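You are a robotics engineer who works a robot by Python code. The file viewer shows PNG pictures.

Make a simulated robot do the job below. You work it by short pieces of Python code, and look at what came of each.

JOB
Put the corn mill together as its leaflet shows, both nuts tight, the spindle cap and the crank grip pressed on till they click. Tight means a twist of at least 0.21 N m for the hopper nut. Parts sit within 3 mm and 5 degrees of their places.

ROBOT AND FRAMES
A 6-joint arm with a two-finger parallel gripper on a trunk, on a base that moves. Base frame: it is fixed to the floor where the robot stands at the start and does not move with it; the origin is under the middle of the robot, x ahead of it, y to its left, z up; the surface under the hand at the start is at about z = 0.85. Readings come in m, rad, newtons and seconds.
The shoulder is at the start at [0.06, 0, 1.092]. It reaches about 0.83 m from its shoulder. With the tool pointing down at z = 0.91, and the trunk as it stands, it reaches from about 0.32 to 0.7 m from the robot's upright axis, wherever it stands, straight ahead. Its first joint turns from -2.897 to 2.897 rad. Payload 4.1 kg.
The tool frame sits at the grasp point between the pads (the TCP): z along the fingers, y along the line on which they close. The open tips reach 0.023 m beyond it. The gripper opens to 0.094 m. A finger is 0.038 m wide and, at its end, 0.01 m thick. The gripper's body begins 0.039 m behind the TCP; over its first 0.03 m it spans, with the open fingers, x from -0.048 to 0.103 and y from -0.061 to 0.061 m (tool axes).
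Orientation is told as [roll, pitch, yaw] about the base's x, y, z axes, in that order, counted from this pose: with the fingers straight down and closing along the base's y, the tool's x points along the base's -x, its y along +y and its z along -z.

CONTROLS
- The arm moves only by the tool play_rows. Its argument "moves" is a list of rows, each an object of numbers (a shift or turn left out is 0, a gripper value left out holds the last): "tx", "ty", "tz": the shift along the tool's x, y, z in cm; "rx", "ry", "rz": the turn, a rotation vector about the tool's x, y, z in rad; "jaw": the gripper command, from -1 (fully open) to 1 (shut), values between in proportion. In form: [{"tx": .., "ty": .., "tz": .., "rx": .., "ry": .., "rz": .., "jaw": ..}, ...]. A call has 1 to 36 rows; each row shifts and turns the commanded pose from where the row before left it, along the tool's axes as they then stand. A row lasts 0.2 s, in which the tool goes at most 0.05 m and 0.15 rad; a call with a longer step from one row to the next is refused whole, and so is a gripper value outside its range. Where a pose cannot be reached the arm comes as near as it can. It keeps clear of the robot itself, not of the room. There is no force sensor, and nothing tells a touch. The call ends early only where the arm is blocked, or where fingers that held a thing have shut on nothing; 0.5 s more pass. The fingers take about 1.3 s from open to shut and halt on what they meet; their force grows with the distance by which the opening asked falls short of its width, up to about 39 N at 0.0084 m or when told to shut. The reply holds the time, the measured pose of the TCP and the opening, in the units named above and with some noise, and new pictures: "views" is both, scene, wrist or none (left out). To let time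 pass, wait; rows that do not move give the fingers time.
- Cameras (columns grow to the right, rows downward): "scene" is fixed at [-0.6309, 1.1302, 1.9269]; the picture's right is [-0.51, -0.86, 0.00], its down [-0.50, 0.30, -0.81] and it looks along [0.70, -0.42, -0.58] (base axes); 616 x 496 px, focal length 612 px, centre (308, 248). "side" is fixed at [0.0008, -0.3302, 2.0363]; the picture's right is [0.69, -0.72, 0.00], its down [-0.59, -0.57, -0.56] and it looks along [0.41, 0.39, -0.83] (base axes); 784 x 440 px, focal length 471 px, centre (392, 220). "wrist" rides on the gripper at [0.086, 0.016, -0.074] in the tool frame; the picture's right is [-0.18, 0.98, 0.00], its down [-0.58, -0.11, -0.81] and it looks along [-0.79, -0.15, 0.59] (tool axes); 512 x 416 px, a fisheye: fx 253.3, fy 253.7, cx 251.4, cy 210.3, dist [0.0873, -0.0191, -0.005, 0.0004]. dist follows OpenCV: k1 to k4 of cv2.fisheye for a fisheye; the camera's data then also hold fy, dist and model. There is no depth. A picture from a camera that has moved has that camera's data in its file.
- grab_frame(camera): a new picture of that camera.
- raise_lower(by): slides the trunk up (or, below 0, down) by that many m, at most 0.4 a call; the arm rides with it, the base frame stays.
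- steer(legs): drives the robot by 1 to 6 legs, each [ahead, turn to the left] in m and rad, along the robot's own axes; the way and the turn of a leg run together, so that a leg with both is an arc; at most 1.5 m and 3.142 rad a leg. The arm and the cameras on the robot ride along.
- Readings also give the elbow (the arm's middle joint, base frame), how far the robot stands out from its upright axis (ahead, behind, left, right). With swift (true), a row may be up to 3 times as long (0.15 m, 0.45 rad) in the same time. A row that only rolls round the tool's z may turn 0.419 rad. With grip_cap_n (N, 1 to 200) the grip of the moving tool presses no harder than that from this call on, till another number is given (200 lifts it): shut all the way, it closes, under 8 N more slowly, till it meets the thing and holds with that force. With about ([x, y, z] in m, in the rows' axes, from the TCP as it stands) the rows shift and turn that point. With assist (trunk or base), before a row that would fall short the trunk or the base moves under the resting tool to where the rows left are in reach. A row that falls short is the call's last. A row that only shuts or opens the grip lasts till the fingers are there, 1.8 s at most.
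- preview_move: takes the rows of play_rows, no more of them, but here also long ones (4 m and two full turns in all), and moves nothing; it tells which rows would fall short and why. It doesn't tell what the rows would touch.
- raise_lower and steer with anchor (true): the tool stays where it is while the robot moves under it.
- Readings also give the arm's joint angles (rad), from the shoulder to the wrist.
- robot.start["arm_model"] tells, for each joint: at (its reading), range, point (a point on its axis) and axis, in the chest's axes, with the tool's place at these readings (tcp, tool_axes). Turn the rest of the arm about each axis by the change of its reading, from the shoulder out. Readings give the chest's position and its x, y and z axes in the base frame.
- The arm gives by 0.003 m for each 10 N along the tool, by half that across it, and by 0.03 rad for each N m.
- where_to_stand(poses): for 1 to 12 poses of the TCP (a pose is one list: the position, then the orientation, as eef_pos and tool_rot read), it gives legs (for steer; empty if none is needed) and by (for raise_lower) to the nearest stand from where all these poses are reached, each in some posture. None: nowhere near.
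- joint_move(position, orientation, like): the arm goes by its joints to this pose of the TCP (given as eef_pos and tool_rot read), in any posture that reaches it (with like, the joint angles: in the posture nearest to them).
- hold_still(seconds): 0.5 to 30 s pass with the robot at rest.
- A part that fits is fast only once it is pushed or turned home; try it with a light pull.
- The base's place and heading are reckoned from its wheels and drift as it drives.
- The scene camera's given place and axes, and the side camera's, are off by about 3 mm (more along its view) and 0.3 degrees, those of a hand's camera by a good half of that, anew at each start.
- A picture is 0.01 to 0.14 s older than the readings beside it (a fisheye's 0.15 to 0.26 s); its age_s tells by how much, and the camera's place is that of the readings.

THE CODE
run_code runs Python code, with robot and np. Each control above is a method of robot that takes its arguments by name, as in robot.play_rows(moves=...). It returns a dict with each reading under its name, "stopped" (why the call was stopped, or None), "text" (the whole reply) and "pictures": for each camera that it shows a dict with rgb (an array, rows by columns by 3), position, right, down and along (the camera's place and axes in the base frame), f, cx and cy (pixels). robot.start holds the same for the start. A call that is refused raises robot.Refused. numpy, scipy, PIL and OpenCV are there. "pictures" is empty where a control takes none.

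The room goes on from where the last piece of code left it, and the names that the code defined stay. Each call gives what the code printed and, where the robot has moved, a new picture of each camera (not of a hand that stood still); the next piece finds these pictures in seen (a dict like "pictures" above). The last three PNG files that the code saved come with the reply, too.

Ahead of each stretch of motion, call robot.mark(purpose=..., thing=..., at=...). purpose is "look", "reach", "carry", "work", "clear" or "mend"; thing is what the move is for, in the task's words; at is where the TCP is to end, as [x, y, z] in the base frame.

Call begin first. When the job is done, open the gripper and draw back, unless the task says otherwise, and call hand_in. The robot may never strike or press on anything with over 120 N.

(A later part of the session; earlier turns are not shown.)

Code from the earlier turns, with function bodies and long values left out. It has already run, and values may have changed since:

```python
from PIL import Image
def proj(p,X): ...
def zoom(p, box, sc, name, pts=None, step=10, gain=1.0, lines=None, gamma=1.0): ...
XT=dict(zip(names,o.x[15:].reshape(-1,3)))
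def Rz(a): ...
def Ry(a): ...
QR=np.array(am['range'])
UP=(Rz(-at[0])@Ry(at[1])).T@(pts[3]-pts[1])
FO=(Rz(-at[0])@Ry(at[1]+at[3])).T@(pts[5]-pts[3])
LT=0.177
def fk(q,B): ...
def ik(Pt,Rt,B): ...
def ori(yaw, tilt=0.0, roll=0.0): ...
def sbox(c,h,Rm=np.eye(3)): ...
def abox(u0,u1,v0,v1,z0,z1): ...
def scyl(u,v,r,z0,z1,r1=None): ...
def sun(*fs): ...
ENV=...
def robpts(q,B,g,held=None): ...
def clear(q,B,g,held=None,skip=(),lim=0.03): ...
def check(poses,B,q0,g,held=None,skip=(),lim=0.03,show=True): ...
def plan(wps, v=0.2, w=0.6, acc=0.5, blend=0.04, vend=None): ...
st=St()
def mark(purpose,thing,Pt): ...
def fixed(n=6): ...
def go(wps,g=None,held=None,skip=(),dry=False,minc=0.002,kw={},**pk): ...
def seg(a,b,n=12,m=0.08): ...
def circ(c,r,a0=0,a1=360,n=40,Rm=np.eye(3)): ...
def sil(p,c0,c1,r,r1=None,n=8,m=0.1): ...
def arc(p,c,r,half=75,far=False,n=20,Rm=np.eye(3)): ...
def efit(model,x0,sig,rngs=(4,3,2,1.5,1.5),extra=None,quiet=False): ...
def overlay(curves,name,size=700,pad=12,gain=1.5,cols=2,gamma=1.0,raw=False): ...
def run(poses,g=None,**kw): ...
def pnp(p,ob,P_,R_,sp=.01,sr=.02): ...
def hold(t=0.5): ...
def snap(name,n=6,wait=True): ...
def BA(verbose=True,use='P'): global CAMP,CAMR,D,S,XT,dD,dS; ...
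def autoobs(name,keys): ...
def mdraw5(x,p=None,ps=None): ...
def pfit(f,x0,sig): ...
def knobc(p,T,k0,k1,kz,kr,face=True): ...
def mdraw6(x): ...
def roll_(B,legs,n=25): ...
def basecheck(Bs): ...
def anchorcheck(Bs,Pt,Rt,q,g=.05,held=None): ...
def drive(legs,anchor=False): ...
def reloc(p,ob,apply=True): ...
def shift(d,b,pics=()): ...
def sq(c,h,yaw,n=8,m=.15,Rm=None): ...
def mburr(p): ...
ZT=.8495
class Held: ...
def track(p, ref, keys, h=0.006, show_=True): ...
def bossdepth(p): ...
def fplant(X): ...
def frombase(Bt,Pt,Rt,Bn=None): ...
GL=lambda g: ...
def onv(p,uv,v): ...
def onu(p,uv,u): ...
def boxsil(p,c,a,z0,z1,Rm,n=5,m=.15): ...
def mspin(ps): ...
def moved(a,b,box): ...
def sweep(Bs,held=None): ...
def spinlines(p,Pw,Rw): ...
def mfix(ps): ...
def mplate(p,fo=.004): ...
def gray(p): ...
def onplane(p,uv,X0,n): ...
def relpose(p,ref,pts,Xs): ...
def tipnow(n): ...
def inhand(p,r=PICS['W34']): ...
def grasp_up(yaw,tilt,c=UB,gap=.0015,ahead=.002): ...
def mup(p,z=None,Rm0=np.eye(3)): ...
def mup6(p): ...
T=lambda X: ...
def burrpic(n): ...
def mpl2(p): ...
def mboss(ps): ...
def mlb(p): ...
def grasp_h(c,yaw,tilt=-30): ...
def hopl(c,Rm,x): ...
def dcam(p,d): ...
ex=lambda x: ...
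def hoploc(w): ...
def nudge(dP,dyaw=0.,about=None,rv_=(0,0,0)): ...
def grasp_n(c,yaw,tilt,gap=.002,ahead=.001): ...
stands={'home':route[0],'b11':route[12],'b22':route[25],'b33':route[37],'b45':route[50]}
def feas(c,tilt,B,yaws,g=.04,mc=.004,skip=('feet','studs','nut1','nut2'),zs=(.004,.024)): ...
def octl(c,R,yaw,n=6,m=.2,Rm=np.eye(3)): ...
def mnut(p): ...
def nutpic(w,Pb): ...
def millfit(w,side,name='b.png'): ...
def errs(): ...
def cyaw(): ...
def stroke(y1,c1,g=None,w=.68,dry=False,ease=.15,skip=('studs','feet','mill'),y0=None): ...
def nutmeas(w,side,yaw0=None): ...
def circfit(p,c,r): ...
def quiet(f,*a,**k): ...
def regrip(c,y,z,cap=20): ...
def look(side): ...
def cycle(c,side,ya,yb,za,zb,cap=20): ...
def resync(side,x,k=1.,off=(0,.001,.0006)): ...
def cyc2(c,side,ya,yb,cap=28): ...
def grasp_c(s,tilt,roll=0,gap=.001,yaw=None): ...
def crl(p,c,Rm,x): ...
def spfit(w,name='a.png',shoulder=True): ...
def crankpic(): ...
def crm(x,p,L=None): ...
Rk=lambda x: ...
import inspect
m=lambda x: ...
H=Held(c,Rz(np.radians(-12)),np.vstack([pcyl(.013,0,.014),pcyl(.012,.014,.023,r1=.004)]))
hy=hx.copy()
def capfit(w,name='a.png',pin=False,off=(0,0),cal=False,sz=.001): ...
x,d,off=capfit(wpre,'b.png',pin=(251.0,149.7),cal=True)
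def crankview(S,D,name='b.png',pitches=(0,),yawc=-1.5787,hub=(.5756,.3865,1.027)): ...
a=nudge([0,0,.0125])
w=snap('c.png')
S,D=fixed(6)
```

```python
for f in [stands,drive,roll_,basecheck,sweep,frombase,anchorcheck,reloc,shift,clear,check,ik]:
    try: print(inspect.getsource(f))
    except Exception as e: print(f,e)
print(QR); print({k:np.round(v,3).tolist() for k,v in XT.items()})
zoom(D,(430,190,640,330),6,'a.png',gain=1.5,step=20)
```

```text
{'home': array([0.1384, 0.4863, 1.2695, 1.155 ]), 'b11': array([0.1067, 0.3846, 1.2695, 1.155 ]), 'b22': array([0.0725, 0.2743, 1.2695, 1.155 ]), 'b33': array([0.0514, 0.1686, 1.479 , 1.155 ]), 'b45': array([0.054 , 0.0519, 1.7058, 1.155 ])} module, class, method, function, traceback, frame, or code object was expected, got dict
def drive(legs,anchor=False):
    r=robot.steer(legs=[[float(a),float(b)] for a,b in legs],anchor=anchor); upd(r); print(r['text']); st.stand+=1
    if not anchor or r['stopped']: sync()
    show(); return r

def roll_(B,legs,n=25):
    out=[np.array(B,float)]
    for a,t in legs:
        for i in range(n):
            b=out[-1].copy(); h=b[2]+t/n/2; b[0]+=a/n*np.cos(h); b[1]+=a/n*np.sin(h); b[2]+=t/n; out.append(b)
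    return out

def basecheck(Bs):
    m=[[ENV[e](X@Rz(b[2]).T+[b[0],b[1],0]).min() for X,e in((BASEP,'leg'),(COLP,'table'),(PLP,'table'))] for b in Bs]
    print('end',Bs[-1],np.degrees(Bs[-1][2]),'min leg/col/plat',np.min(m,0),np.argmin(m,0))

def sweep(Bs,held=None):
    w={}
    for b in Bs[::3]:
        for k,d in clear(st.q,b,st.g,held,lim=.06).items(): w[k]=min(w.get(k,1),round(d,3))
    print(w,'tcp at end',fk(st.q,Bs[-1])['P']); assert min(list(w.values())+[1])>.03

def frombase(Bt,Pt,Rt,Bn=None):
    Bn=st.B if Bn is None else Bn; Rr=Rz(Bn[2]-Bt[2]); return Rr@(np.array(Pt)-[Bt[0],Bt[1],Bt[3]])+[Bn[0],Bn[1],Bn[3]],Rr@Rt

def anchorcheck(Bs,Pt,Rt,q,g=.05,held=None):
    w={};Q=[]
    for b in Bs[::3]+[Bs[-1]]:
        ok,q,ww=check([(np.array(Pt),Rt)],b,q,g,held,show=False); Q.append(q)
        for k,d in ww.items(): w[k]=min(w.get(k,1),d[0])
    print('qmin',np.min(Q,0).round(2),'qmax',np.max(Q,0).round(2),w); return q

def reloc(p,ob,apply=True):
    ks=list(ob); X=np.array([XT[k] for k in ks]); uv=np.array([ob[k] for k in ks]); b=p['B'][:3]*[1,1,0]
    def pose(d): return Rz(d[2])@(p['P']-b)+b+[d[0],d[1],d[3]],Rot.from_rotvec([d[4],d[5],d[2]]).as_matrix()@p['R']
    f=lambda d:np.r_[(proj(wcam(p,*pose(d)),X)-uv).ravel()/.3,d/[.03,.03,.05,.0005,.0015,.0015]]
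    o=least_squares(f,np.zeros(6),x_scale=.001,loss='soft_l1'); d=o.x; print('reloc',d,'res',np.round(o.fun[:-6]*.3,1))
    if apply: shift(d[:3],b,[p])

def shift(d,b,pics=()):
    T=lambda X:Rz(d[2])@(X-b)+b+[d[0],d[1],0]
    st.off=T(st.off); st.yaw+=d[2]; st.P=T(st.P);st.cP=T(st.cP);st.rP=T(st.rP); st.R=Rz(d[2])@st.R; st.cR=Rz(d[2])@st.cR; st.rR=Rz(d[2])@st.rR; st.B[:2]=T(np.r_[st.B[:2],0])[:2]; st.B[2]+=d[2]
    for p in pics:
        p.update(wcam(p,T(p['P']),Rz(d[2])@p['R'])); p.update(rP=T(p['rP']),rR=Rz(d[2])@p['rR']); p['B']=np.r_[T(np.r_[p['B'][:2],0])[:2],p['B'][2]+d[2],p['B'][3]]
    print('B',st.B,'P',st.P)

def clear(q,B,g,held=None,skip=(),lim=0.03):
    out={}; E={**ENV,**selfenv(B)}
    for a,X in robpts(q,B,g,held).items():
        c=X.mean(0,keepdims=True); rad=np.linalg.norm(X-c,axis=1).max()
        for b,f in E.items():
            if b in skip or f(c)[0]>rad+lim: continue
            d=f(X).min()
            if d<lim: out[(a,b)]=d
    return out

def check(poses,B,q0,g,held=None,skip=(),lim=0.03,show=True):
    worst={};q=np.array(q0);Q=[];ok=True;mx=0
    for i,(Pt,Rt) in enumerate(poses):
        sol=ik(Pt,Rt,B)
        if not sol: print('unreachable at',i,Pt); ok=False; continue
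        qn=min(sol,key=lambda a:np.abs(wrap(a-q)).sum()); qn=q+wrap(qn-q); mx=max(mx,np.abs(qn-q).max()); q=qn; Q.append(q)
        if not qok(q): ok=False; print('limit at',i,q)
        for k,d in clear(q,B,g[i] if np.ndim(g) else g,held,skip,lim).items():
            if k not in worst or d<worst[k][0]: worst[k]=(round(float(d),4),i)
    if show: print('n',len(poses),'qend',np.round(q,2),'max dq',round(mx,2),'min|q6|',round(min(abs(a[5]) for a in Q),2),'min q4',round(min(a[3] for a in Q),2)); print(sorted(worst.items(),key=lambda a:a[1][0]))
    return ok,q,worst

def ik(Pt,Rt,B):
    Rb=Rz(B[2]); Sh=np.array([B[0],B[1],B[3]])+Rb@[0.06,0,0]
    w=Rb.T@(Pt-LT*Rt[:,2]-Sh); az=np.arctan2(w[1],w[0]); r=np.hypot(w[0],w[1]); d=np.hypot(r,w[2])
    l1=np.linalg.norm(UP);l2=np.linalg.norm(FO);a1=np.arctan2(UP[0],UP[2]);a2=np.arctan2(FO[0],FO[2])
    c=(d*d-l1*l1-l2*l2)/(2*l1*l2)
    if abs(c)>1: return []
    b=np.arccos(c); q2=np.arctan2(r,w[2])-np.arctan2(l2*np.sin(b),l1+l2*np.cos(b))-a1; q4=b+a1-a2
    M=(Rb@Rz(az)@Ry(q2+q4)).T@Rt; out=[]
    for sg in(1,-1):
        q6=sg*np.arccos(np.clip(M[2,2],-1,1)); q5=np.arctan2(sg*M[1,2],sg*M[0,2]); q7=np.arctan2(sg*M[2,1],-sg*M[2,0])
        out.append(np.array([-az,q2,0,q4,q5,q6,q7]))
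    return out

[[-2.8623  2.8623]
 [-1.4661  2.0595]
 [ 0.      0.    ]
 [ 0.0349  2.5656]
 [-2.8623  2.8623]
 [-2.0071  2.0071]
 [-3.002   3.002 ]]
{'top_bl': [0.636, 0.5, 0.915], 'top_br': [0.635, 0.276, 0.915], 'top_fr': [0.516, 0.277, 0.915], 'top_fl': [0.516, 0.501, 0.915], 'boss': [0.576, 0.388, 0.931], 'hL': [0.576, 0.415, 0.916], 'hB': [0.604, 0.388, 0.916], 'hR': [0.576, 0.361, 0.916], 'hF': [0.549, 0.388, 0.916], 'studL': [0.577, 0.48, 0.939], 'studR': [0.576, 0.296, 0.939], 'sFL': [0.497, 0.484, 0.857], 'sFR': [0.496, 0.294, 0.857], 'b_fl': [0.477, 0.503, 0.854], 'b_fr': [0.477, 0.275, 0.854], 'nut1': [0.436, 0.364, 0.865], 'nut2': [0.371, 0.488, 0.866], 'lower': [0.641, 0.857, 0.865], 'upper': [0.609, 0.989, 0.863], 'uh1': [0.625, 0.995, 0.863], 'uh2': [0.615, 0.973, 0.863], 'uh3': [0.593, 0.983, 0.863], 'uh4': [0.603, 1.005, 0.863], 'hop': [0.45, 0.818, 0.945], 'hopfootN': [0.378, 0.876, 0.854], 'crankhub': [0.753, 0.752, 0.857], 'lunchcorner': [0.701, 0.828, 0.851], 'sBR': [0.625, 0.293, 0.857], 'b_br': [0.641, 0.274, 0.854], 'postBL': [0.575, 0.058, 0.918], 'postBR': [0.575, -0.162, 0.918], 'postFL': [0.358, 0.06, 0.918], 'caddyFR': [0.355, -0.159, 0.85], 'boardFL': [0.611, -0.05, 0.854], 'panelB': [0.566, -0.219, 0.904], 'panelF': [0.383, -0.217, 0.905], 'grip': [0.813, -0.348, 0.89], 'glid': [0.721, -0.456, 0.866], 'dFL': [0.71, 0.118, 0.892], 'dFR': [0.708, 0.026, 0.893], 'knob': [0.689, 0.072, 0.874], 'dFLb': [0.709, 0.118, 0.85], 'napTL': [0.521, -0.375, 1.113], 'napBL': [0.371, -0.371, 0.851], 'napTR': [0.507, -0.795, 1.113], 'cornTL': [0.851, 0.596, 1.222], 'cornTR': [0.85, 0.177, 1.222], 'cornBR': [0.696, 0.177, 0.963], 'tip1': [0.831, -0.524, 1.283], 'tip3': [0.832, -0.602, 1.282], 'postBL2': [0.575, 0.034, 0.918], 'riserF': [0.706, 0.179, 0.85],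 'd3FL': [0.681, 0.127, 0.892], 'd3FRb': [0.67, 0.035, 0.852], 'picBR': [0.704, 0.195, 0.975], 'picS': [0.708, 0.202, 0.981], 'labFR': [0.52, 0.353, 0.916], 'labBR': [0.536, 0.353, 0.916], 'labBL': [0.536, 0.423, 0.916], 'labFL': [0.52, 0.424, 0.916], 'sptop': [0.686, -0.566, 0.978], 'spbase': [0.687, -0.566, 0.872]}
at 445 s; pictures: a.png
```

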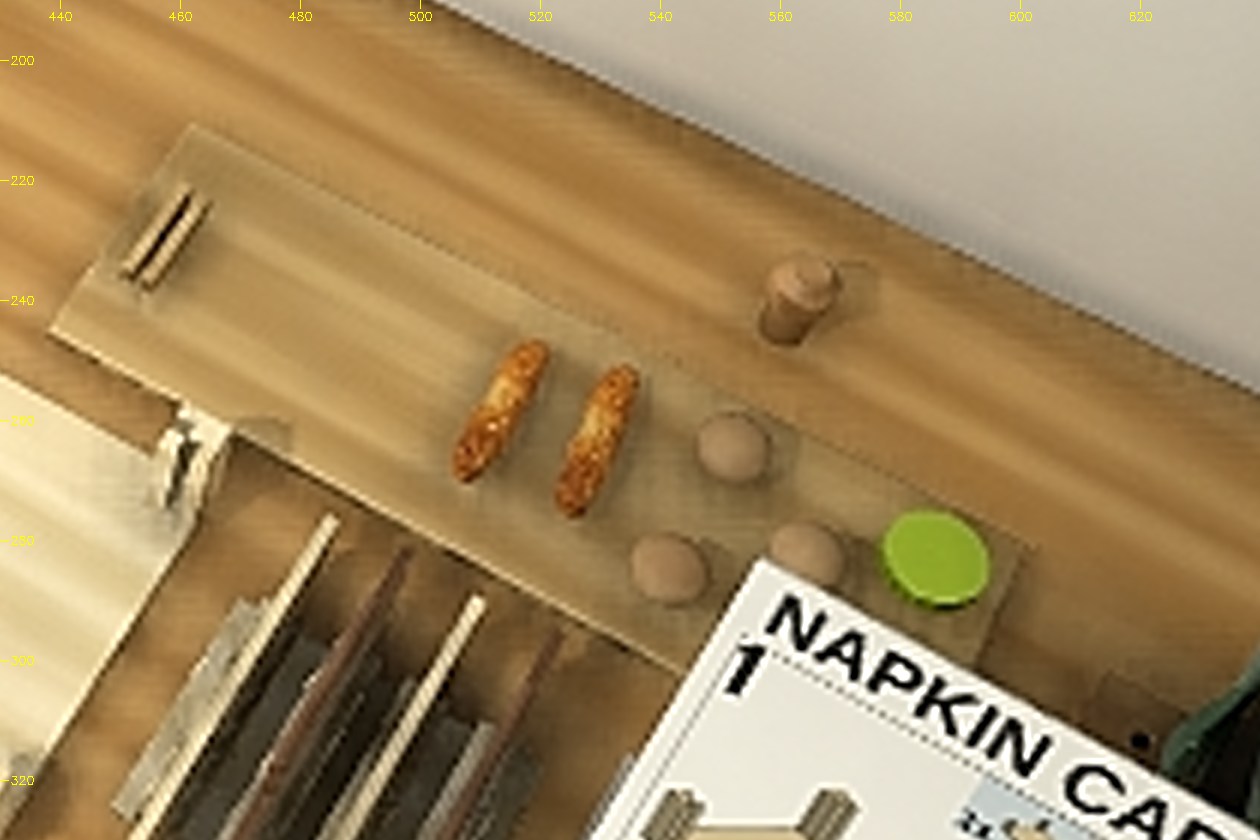

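```python
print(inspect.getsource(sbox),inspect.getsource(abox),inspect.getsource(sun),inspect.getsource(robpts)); print(LT,UP,FO)
CPN=np.array([.5747,.2765]); GP=np.array([.8125,-.348,ZT])
ENV['crank']=sun(abox(.567,.583,.270,.40,1.02,1.037),scyl(CPN[0],CPN[1],.004,1.03,1.06),scyl(.5752,.3865,.0137,1.026,1.059))
B0=np.array([.140,.486,1.2695,1.155])
def pliers(yaw,s,pitch=0.):
    z=np.array([np.cos(np.radians(yaw)),np.sin(np.radians(yaw)),0]); y=np.array([0,0,s*1.]); return np.stack([np.cross(y,z),y,z],1)
def tryp(Pt,Rt,B,g,skip=()):
    o=[]
    for q in ik(Pt,Rt,B):
        if not all(QR[i,0]+.04<=q[i]<=QR[i,1]-.04 for i in (0,1,3,4,5,6)): o.append('lim'+str(np.round(q,2).tolist())); continue
        cl=clear(q,B,g,None,skip,.025); o.append((np.round(q,2).tolist(),{k:round(v,3) for k,v in cl.items()}))
    return o
for back in (.1,.2,.3):
    B=roll_(B0,[[-.222,0],[-.225,np.radians(25)],[-back,0]])[-1]; print('\nB',B)
    sh=B[:2]+.06*np.array([np.cos(B[2]),np.sin(B[2])])
    a=np.degrees(np.arctan2(*(GP[:2]-sh)[::-1])); b=np.degrees(np.arctan2(*(CPN-sh)[::-1])); print('az',a,b)
    print(' pick',tryp(*grasp_n(GP,a+180,-46,gap=.018),B,.05,('grip',)))
    print(' place',tryp(*grasp_n([*CPN,1.035],b+180,-46,gap=.018),B,.05,()))
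    for s in (1,-1):
        Rt=pliers(b,s); print(' pliers',s,tryp(np.r_[CPN,1.053]-Rt[:,2]*.005,Rt,B,.09,()))
```

```text
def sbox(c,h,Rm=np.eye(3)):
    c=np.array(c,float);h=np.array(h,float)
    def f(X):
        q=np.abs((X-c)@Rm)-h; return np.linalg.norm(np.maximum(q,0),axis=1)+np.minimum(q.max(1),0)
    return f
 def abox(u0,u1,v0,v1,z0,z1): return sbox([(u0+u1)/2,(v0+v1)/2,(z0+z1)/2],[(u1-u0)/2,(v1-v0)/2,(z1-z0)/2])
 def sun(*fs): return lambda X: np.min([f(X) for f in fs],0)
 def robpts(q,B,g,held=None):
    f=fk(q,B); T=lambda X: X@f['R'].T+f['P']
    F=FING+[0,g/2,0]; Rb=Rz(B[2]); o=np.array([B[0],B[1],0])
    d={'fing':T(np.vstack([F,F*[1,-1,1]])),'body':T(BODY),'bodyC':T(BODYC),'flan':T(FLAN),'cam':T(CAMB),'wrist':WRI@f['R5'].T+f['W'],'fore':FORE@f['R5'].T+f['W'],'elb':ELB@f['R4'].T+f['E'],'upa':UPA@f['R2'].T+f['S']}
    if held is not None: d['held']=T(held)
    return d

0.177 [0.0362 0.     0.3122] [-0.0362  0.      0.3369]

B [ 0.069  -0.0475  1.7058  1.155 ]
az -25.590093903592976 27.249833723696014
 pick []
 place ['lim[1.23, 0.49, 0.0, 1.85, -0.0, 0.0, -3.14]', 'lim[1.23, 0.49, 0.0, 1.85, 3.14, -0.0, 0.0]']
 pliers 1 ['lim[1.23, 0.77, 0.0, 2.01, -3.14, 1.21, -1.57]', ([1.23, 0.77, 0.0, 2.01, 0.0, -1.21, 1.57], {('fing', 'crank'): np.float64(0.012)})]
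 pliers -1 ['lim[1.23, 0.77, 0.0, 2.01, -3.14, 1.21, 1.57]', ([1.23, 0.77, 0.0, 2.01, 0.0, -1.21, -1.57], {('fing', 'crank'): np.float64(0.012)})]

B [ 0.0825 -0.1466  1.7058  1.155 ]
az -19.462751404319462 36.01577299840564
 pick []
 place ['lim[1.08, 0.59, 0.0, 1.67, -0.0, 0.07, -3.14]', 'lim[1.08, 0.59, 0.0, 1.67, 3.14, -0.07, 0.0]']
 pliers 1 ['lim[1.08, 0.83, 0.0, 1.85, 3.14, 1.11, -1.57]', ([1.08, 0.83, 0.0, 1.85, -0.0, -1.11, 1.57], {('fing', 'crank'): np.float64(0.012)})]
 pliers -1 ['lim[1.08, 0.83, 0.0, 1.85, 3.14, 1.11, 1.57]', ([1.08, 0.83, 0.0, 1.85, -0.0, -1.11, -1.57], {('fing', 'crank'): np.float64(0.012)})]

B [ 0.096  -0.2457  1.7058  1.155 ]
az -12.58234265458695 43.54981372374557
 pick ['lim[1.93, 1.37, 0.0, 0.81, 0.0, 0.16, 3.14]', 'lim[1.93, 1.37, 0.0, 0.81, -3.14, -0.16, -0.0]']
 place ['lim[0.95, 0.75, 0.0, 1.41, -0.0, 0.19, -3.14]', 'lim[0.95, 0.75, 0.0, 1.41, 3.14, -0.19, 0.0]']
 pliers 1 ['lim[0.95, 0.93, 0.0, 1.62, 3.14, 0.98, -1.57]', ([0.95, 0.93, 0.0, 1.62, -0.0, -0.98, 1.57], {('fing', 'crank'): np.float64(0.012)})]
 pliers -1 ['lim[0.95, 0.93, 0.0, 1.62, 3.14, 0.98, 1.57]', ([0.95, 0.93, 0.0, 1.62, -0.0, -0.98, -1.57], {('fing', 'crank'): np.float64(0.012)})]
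at 445 s; pictures: none, as the robot has not moved
```

```python
for back,ex in ((.3,0),(.3,10),(.3,20),(.35,0),(.35,10)):
    Bs=roll_(B0,[[-.222,0],[-.225,np.radians(25)],[-back,np.radians(ex)]]); basecheck(Bs); basecheck(Bs[-5:])
B=roll_(B0,[[-.222,0],[-.225,np.radians(25)],[-.33,0]])[-1]; print(B)
for tilt in (-35,-40,-46,-55):
    for yo in (-60,-45,-30,0,15):
        r_=tryp(*grasp_n(GP,yo+180,tilt,gap=.018),B,.05,('grip',))
        print(tilt,yo,r_)
```

```text
end [ 0.096  -0.2457  1.7058  1.155 ] 97.73699209185804 min leg/col/plat [0.0245 0.0542 0.0198] [63 75  0]
end [ 0.096  -0.2457  1.7058  1.155 ] 97.73699209185804 min leg/col/plat [0.0645 0.0542 0.0961] [0 4 4]
end [ 0.1216 -0.2407  1.8804  1.155 ] 107.73699209185806 min leg/col/plat [ 0.0235 -0.0055  0.0198] [56 75  0]
end [ 0.1216 -0.2407  1.8804  1.155 ] 107.73699209185806 min leg/col/plat [ 0.0525 -0.0055  0.0531] [0 4 4]
end [ 0.1465 -0.2327  2.0549  1.155 ] 117.73699209185807 min leg/col/plat [ 0.0217 -0.01    0.015 ] [57 69 75]
end [ 0.1465 -0.2327  2.0549  1.155 ] 117.73699209185807 min leg/col/plat [ 0.0322 -0.01    0.015 ] [0 0 4]
end [ 0.1027 -0.2953  1.7058  1.155 ] 97.73699209185804 min leg/col/plat [0.0245 0.0475 0.0198] [54 75  0]
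end [ 0.1027 -0.2953  1.7058  1.155 ] 97.73699209185804 min leg/col/plat [0.0645 0.0475 0.0894] [2 4 4]
end [ 0.1327 -0.2894  1.8804  1.155 ] 107.73699209185806 min leg/col/plat [ 0.0236 -0.01    0.0198] [54 74  0]
end [ 0.1327 -0.2894  1.8804  1.155 ] 107.73699209185806 min leg/col/plat [ 0.0746 -0.01    0.0421] [0 3 4]
[ 0.1    -0.2754  1.7058  1.155 ]
-35 -60 []
-35 -45 []
-35 -30 [([1.83, 1.51, 0.0, 0.45, -0.38, 0.64, -2.5], {('fing', 'table'): np.float64(0.018), ('fing', 'food'): np.float64(0.024), ('body', 'food'): np.float64(0.024), ('bodyC', 'food'): np.float64(0.022)}), ([1.83, 1.51, 0.0, 0.45, 2.76, -0.64, 0.64], {('fing', 'table'): np.float64(0.018), ('fing', 'food'): np.float64(0.024), ('body', 'food'): np.float64(0.024), ('bodyC', 'food'): np.float64(0.022)})]
-35 0 [([1.92, 1.46, 0.0, 0.55, 0.23, 0.54, 2.77], {('fing', 'table'): np.float64(0.018), ('bodyC', 'food'): np.float64(0.022), ('fore', 'napleaf'): np.float64(0.018)}), 'lim[1.92, 1.46, 0.0, 0.55, -2.91, -0.54, -0.37]']
-35 15 []
-40 -60 []
-40 -45 [([1.78, 1.61, 0.0, 0.29, -0.63, 0.78, -2.08], {('fing', 'table'): np.float64(0.018), ('fing', 'food'): np.float64(0.018), ('body', 'food'): np.float64(0.02), ('bodyC', 'food'): np.float64(0.016)}), ([1.78, 1.61, 0.0, 0.29, 2.51, -0.78, 1.06], {('fing', 'table'): np.float64(0.018), ('fing', 'food'): np.float64(0.018), ('body', 'food'): np.float64(0.02), ('bodyC', 'food'): np.float64(0.016)})]
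-40 -30 [([1.83, 1.42, 0.0, 0.66, -0.59, 0.47, -2.29], {('fing', 'table'): np.float64(0.018), ('fing', 'food'): np.float64(0.021), ('body', 'food'): np.float64(0.02), ('bodyC', 'food'): np.float64(0.016)}), ([1.83, 1.42, 0.0, 0.66, 2.55, -0.47, 0.85], {('fing', 'table'): np.float64(0.018), ('fing', 'food'): np.float64(0.021), ('body', 'food'): np.float64(0.02), ('bodyC', 'food'): np.float64(0.016)})]
-40 0 [([1.92, 1.38, 0.0, 0.74, 0.4, 0.36, 2.6], {('fing', 'table'): np.float64(0.018), ('bodyC', 'food'): np.float64(0.016), ('fore', 'napleaf'): np.float64(0.017)}), ([1.92, 1.38, 0.0, 0.74, -2.74, -0.36, -0.54], {('fing', 'table'): np.float64(0.018), ('bodyC', 'food'): np.float64(0.016), ('fore', 'napleaf'): np.float64(0.017)})]
-40 15 [([1.97, 1.46, 0.0, 0.59, 0.64, 0.56, 2.16], {('fing', 'table'): np.float64(0.018), ('body', 'food'): np.float64(0.021), ('bodyC', 'food'): np.float64(0.016), ('fore', 'napleaf'): np.float64(-0.0)}), ([1.97, 1.46, 0.0, 0.59, -2.5, -0.56, -0.98], {('fing', 'table'): np.float64(0.018), ('body', 'food'): np.float64(0.021), ('bodyC', 'food'): np.float64(0.016), ('fore', 'napleaf'): np.float64(-0.0)})]
-46 -60 []
-46 -45 [([1.77, 1.48, 0.0, 0.58, -0.92, 0.64, -1.78], {('fing', 'table'): np.float64(0.018), ('fing', 'food'): np.float64(0.014), ('body', 'food'): np.float64(0.016), ('bodyC', 'food'): np.float64(0.009)}), ([1.77, 1.48, 0.0, 0.58, 2.22, -0.64, 1.36], {('fing', 'table'): np.float64(0.018), ('fing', 'food'): np.float64(0.014), ('body', 'food'): np.float64(0.016), ('bodyC', 'food'): np.float64(0.009)})]
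-46 -30 [([1.81, 1.37, 0.0, 0.81, -0.98, 0.36, -1.89], {('fing', 'table'): np.float64(0.018), ('fing', 'food'): np.float64(0.016), ('body', 'food'): np.float64(0.016), ('bodyC', 'food'): np.float64(0.009)}), ([1.81, 1.37, 0.0, 0.81, 2.16, -0.36, 1.25], {('fing', 'table'): np.float64(0.018), ('fing', 'food'): np.float64(0.016), ('body', 'food'): np.float64(0.016), ('bodyC', 'food'): np.float64(0.009)})]
-46 0 [([1.93, 1.33, 0.0, 0.88, 0.86, 0.21, 2.14], {('fing', 'table'): np.float64(0.018), ('body', 'food'): np.float64(0.02), ('bodyC', 'food'): np.float64(0.009), ('fore', 'napleaf'): np.float64(0.006)}), ([1.93, 1.33, 0.0, 0.88, -2.28, -0.21, -1.0], {('fing', 'table'): np.float64(0.018), ('body', 'food'): np.float64(0.02), ('bodyC', 'food'): np.float64(0.009), ('fore', 'napleaf'): np.float64(0.006)})]
-46 15 [([1.98, 1.4, 0.0, 0.75, 0.98, 0.46, 1.82], {('fing', 'table'): np.float64(0.018), ('fing', 'food'): np.float64(0.02), ('body', 'food'): np.float64(0.016), ('bodyC', 'food'): np.float64(0.009), ('fore', 'napleaf'): np.float64(-0.005)}), ([1.98, 1.4, 0.0, 0.75, -2.16, -0.46, -1.32], {('fing', 'table'): np.float64(0.018), ('fing', 'food'): np.float64(0.02), ('body', 'food'): np.float64(0.016), ('bodyC', 'food'): np.float64(0.009), ('fore', 'napleaf'): np.float64(-0.005)})]
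-55 -60 []
-55 -45 [([1.74, 1.44, 0.0, 0.73, -1.34, 0.61, -1.36], {('fing', 'table'): np.float64(0.018), ('fing', 'board'): np.float64(0.024), ('fing', 'food'): np.float64(0.008), ('body', 'food'): np.float64(0.007), ('bodyC', 'food'): np.float64(-0.003), ('flan', 'food'): np.float64(0.021)}), ([1.74, 1.44, 0.0, 0.73, 1.8, -0.61, 1.78], {('fing', 'table'): np.float64(0.018), ('fing', 'board'): np.float64(0.024), ('fing', 'food'): np.float64(0.008), ('body', 'food'): np.float64(0.007), ('bodyC', 'food'): np.float64(-0.003), ('flan', 'food'): np.float64(0.021)})]
-55 -30 [([1.8, 1.34, 0.0, 0.95, -1.74, 0.35, -1.14], {('fing', 'table'): np.float64(0.018), ('fing', 'food'): np.float64(0.009), ('body', 'food'): np.float64(0.007), ('bodyC', 'food'): np.float64(-0.003), ('flan', 'food'): np.float64(0.021)}), ([1.8, 1.34, 0.0, 0.95, 1.41, -0.35, 2.0], {('fing', 'table'): np.float64(0.018), ('fing', 'food'): np.float64(0.009), ('body', 'food'): np.float64(0.007), ('bodyC', 'food'): np.float64(-0.003), ('flan', 'food'): np.float64(0.021)})]
-55 0 [([1.93, 1.31, 0.0, 1.01, 2.16, 0.23, 0.83], {('fing', 'table'): np.float64(0.018), ('fing', 'food'): np.float64(0.017), ('body', 'food'): np.float64(0.01), ('bodyC', 'food'): np.float64(-0.003), ('flan', 'food'): np.float64(0.021), ('wrist', 'rack'): np.float64(0.021), ('fore', 'napleaf'): np.float64(0.004)}), ([1.93, 1.31, 0.0, 1.01, -0.98, -0.23, -2.31], {('fing', 'table'): np.float64(0.018), ('fing', 'food'): np.float64(0.017), ('body', 'food'): np.float64(0.01), ('bodyC', 'food'): np.float64(-0.003), ('flan', 'food'): np.float64(0.021), ('wrist', 'rack'): np.float64(0.021), ('fore', 'napleaf'): np.float64(0.004)})]
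-55 15 [([2.0, 1.37, 0.0, 0.89, 1.56, 0.45, 1.24], {('fing', 'table'): np.float64(0.018), ('fing', 'food'): np.float64(0.012), ('body', 'food'): np.float64(0.007), ('bodyC', 'food'): np.float64(-0.003), ('flan', 'food'): np.float64(0.021), ('fore', 'napleaf'): np.float64(-0.016)}), ([2.0, 1.37, 0.0, 0.89, -1.58, -0.45, -1.9], {('fing', 'table'): np.float64(0.018), ('fing', 'food'): np.float64(0.012), ('body', 'food'): np.float64(0.007), ('bodyC', 'food'): np.float64(-0.003), ('flan', 'food'): np.float64(0.021), ('fore', 'napleaf'): np.float64(-0.016)})]
at 445 s; pictures: none, as the robot has not moved
```

```python
S2,D2,w2=S,D,w
a=nudge([0,0,-.005]); mark('work','spindle cap',a[0])
r=go([a+(.012,)],skip=('spindle','crank','hopper'))
w=snap('c.png'); H.now(); print(errs()); x,d,_=capfit(w,off=off)
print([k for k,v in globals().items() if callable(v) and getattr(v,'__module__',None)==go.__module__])
```

```text
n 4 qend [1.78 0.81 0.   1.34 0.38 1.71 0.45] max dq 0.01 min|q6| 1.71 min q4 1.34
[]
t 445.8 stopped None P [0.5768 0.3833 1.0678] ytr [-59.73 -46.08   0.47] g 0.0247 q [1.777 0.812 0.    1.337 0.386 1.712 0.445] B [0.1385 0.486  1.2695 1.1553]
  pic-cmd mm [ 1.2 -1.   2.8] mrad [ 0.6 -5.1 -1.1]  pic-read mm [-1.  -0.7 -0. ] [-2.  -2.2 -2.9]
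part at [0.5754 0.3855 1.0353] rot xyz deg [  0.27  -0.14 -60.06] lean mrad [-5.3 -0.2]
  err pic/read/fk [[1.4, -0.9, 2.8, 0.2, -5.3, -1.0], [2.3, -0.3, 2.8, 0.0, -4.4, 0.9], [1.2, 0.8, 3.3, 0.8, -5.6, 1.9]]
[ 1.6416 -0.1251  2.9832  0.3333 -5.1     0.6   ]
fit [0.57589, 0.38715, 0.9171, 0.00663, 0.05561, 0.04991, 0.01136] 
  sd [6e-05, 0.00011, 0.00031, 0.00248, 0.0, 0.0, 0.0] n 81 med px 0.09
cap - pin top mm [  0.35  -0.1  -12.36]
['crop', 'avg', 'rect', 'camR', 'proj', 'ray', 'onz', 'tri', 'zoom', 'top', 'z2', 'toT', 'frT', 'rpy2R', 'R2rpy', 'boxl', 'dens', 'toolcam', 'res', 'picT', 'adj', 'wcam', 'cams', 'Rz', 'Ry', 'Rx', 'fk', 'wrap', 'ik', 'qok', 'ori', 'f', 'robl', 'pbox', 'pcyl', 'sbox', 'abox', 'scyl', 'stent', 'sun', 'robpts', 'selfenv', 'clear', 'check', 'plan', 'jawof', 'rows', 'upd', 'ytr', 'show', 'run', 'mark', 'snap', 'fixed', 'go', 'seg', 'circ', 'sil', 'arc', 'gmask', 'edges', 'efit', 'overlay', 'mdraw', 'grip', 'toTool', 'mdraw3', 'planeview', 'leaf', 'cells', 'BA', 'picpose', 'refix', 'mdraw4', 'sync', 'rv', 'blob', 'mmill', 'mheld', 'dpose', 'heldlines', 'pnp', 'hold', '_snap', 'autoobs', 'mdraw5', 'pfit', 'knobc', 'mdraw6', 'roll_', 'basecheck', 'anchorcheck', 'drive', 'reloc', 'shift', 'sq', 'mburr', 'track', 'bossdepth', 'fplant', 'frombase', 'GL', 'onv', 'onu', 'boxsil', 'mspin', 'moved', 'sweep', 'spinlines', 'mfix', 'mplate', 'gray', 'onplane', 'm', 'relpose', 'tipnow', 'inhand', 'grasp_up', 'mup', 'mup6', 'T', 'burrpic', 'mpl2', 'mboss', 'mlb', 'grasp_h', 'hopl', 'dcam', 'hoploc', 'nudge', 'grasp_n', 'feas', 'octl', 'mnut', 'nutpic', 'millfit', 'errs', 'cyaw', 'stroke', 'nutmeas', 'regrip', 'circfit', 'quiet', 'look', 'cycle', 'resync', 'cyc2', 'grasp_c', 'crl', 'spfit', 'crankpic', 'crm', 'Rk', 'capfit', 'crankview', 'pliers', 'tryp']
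at 446 s; pictures: scene, wrist, side, a.png
```

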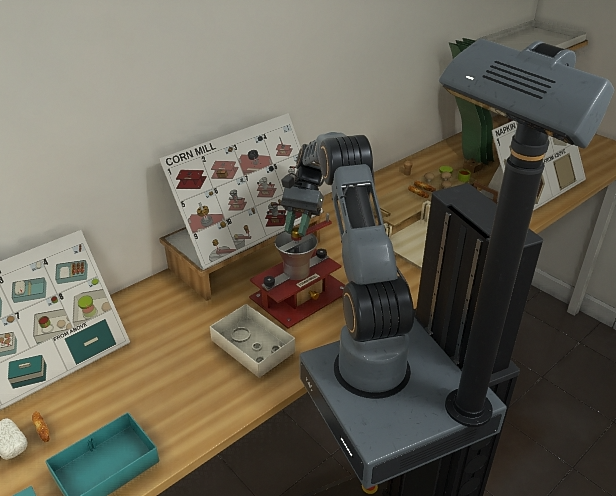

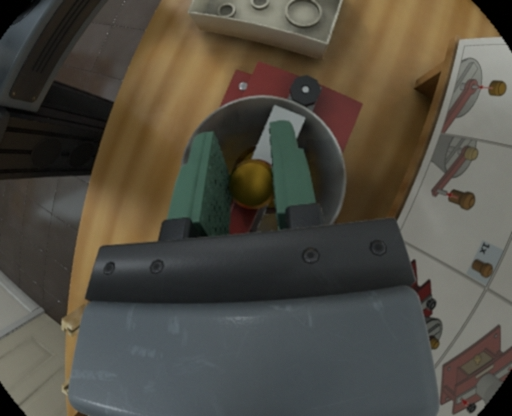

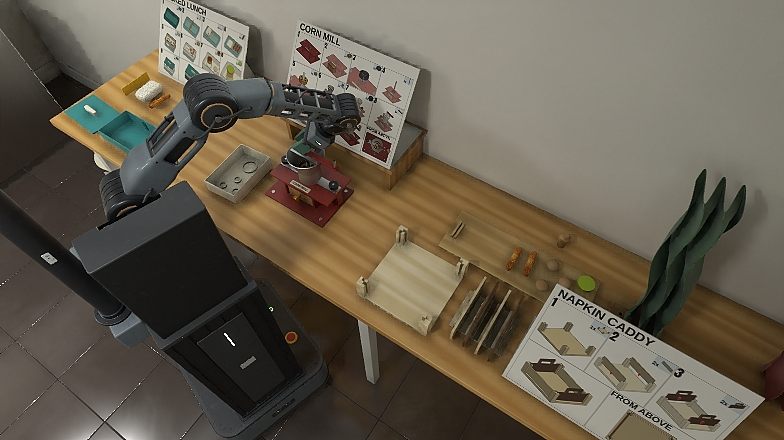

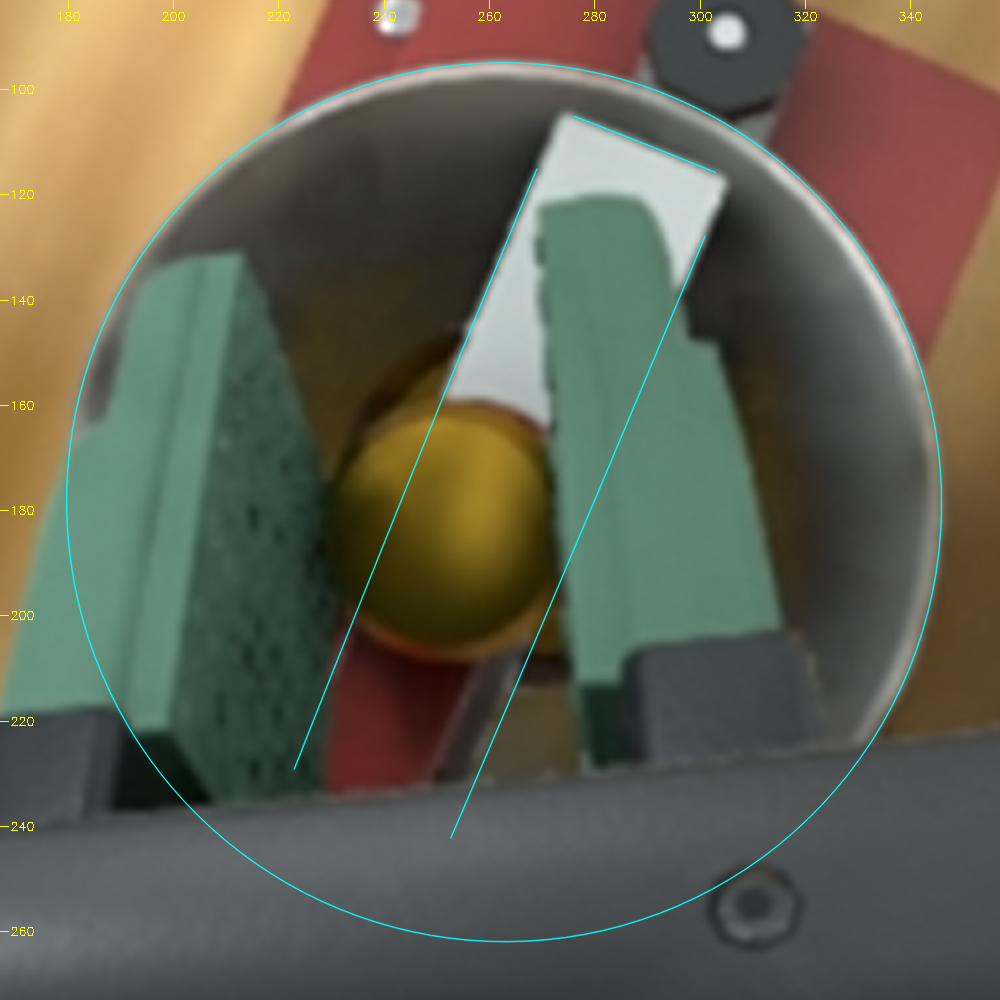

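```python
def ori2(az,tilt,yaw): return Rz(np.radians(az))@Ry(-np.radians(tilt))@Rz(-np.radians(az))@ori(yaw)
print(np.abs(ori2(120,46,-60)-ori(-60,-46)).max())
Ptr,Rtr=np.array([.555,.345,1.175]),ori2(140,15,10)
wpsR=[(st.cP+[0,0,.06],st.cR,.12),(Ptr,Rtr)]
g0=st.g; st.g=.05
ps=go(wpsR,dry=True,blend=.04); st.g=g0
ok,qtr,_=check(ps,st.B,st.q,.05,show=False)
legs=[[-.222,0],[-.225,np.radians(25)],[-.33,0]]
Bs=roll_(B0,legs); basecheck(Bs)
ww={}
for b in Bs[::3]:
    for k,d_ in clear(qtr,b,.05,None,lim=.08).items(): ww[k]=min(ww.get(k,1),round(d_,3))
print(ww); f=fk(qtr,Bs[-1]); print(f['P'])
Pg,Rg=grasp_n(GP,150,-42,gap=.018)
ps=plan([(f['P'],f['R']),(np.array([.66,-.22,1.08]),ori2(-35,18,100)),(Pg+[-.025,.015,.07],Rg),(Pg,Rg)],blend=.06)
ok,q,_=check(ps,Bs[-1],qtr,.05,skip=('grip',))
```

```text
2.9120778466912275e-16
n 17 qend [ 1.75  0.42  0.    1.49  0.06  1.48 -0.67] max dq 0.1 min|q6| 1.48 min q4 1.3
[(('fing', 'crank'), (0.0105, 0)), (('fing', 'spindle'), (0.0168, 1)), (('fing', 'hopper'), (0.0185, 0))]
end [ 0.1    -0.2754  1.7058  1.155 ] 97.73699209185804 min leg/col/plat [0.0245 0.0502 0.0198] [52 75  0]
{}
[ 0.5371 -0.2272  1.1748]
n 24 qend [ 1.82  1.4   0.    0.72 -0.7   0.42 -2.18] max dq 0.14 min|q6| 0.4 min q4 0.72
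[(('bodyC', 'food'), (0.0138, 23)), (('fing', 'table'), (0.018, 23)), (('body', 'food'), (0.0189, 23)), (('fing', 'food'), (0.0192, 23))]
at 446 s; pictures: none, as the robot has not moved
```

```python
mark('clear','spindle cap',Ptr)
r=run([(st.cP,st.cR),(st.cP+[0,0,.001],st.cR)],[.05,.05])
if st.g<.04: hold(.5)
r=go(wpsR,g=.05,blend=.04)
w=snap('c.png'); S,D=fixed(6); crankview(S,D,pitches=(0.04,))
a=proj(w,np.array([[.575,.34,1.03]]))[0]
zoom(w,(a[0]-110,a[1]-100,a[0]+110,a[1]+100),5,'a.png',gain=1.5,step=20)
```

```text
t 447.0 stopped None P [0.5764 0.3837 1.0679] ytr [-60.14 -46.42  -0.02] g 0.0499 q [1.777 0.813 0.    1.335 0.384 1.717 0.449] B [0.1386 0.4858 1.2695 1.1551]
  pic-cmd mm [ 0.8 -0.5  2. ] mrad [ 2.8  3.1 -1.9]  pic-read mm [ 0.1 -1.9  0.3] [-0.1 -1.4 -2.3]
n 17 qend [ 1.75  0.42  0.    1.49  0.06  1.48 -0.67] max dq 0.1 min|q6| 1.48 min q4 1.3
[(('fing', 'crank'), (0.0105, 0)), (('fing', 'spindle'), (0.0167, 0)), (('fing', 'hopper'), (0.0195, 0))]
t 450.5 stopped None P [0.5556 0.345  1.1762] ytr [11.28 -9.91 11.61] g 0.0499 q [ 1.747  0.422  0.     1.485  0.049  1.496 -0.668] B [0.1385 0.4858 1.2695 1.1552]
  pic-cmd mm [0.6 0.  1.2] mrad [-1.   5.7  5.3]  pic-read mm [-2.  -1.7 -2.7] [ 1.4  1.2 -1.9]
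at 451 s; pictures: scene, wrist, side, b.png, a.png
```

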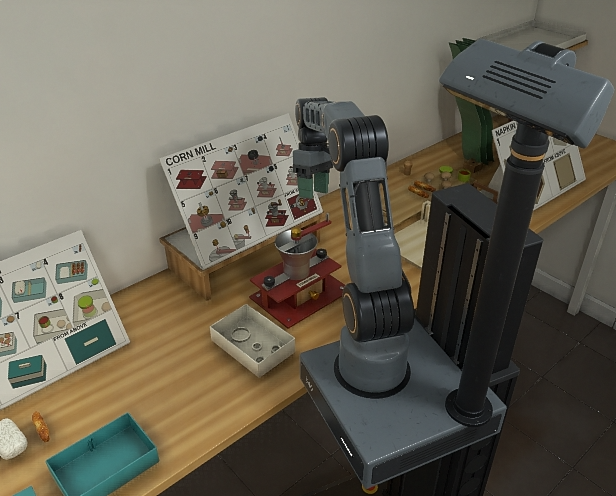

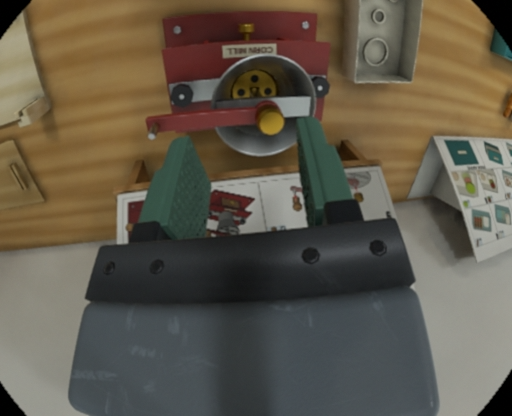

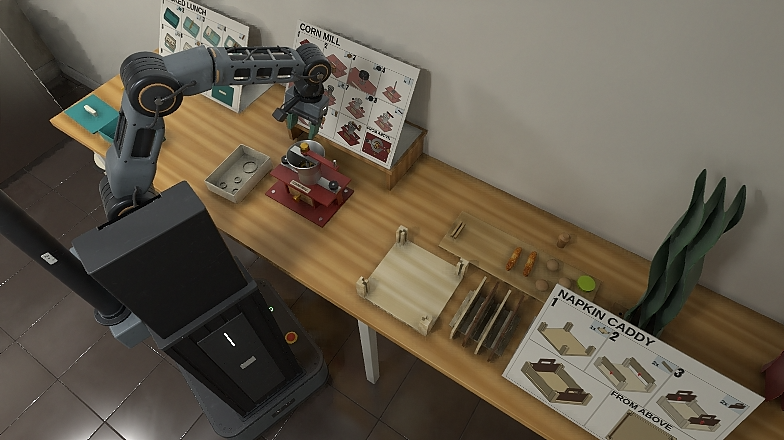

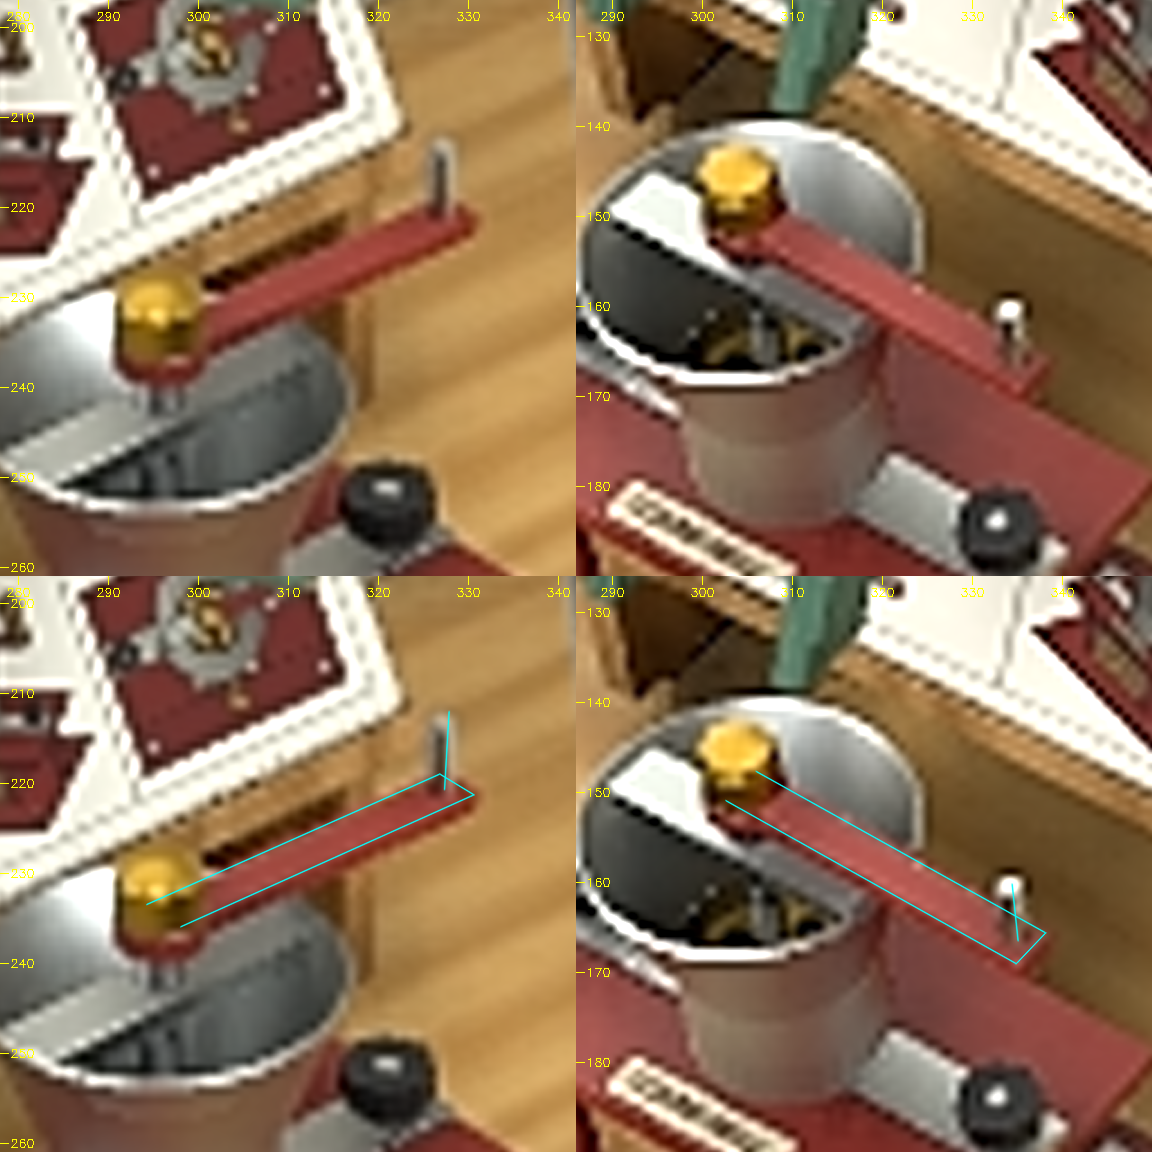

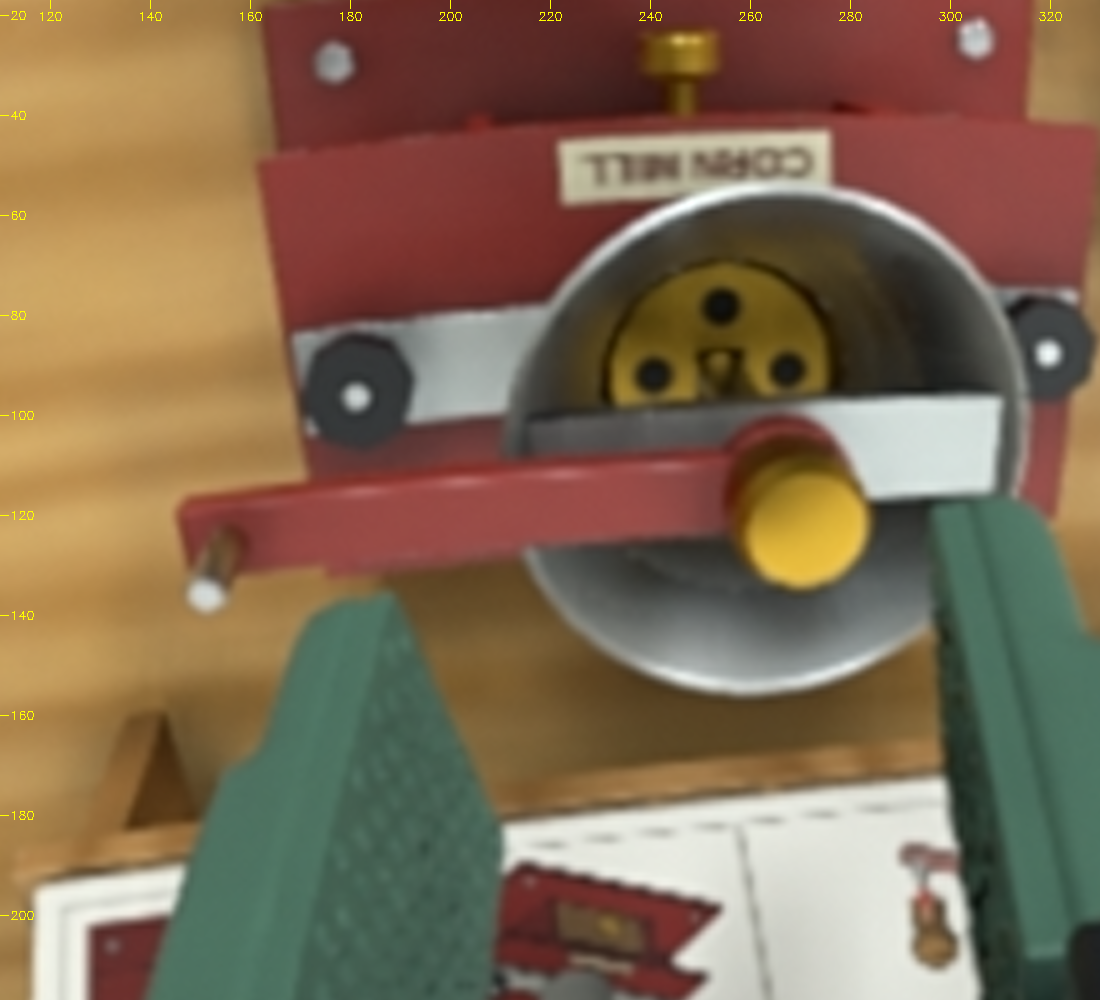

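```python
wtop=w; Stop,Dtop=S,D
def crank2(p,x,cap=True):
    # x: hub u,v,z(bottom), yaw, pitch, pin dist, pin height, end, cap height, pin r
    Rm=Rz(x[3])@Ry(x[4]); A=lambda *X:np.array(x[:3])+Rm@np.array(X,float); h=.0087; wd=.0075
    s=np.sign(((p['position']-A(0,0,0))@Rm)[1])
    L=[seg(A(.02,-s*wd,h),A(.10,-s*wd,h),24),seg(A(.016,s*wd,0),A(x[7],s*wd,0),24)]+sil(p,A(x[5],0,h+.003),A(x[5],0,h+x[6]),x[9])+[arc(p,A(x[5],0,h+x[6]),x[9]-.0003,80,True,10,Rm)]
    if cap: L+=[arc(p,A(0,0,0),.0136,40,False,10,Rm),arc(p,np.array(x[:3])+[0,0,h+x[8]],.013,80,True)]
    if p.get('model'): L+=[seg(A(x[7],-wd,h),A(x[7],wd,h),6)]
    return [(p,l) for l in L]
def rimm(p,c): return [(p,circ(np.array([c[0],c[1],c[2]+hy[3]]),hy[4],a0,a1,16)) for a0,a1 in ((-50,50),(130,230))]
m=lambda x:crank2(w,x)+crank2(S,x)+crank2(D,x)
xq=efit(m,[.5752,.3865,1.026,-1.5787,.02,.11,.027,.116,.016,.0038],[.002,.002,.002,.02,.03,.002,.003,.002,.003,.0005],rngs=(3,2,1.5,1.5)); overlay(m(xq),'a.png',size=650,cols=2)
print('pitch deg',np.degrees(xq[4]),'yaw',np.degrees(xq[3]))
```

```text
fit [0.57573, 0.38498, 1.02747, -1.59162, 0.01998, 0.10762, 0.02263, 0.11542, 0.01371, 0.00338] 
  sd [0.00021, 0.0002, 0.00043, 0.0031, 0.00691, 0.0003, 0.00064, 0.00031, 0.00043, 0.00015] n 269 med px 0.25
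pitch deg 1.1449837984962112 yaw -91.19298488809373
at 451 s; pictures: a.png
```

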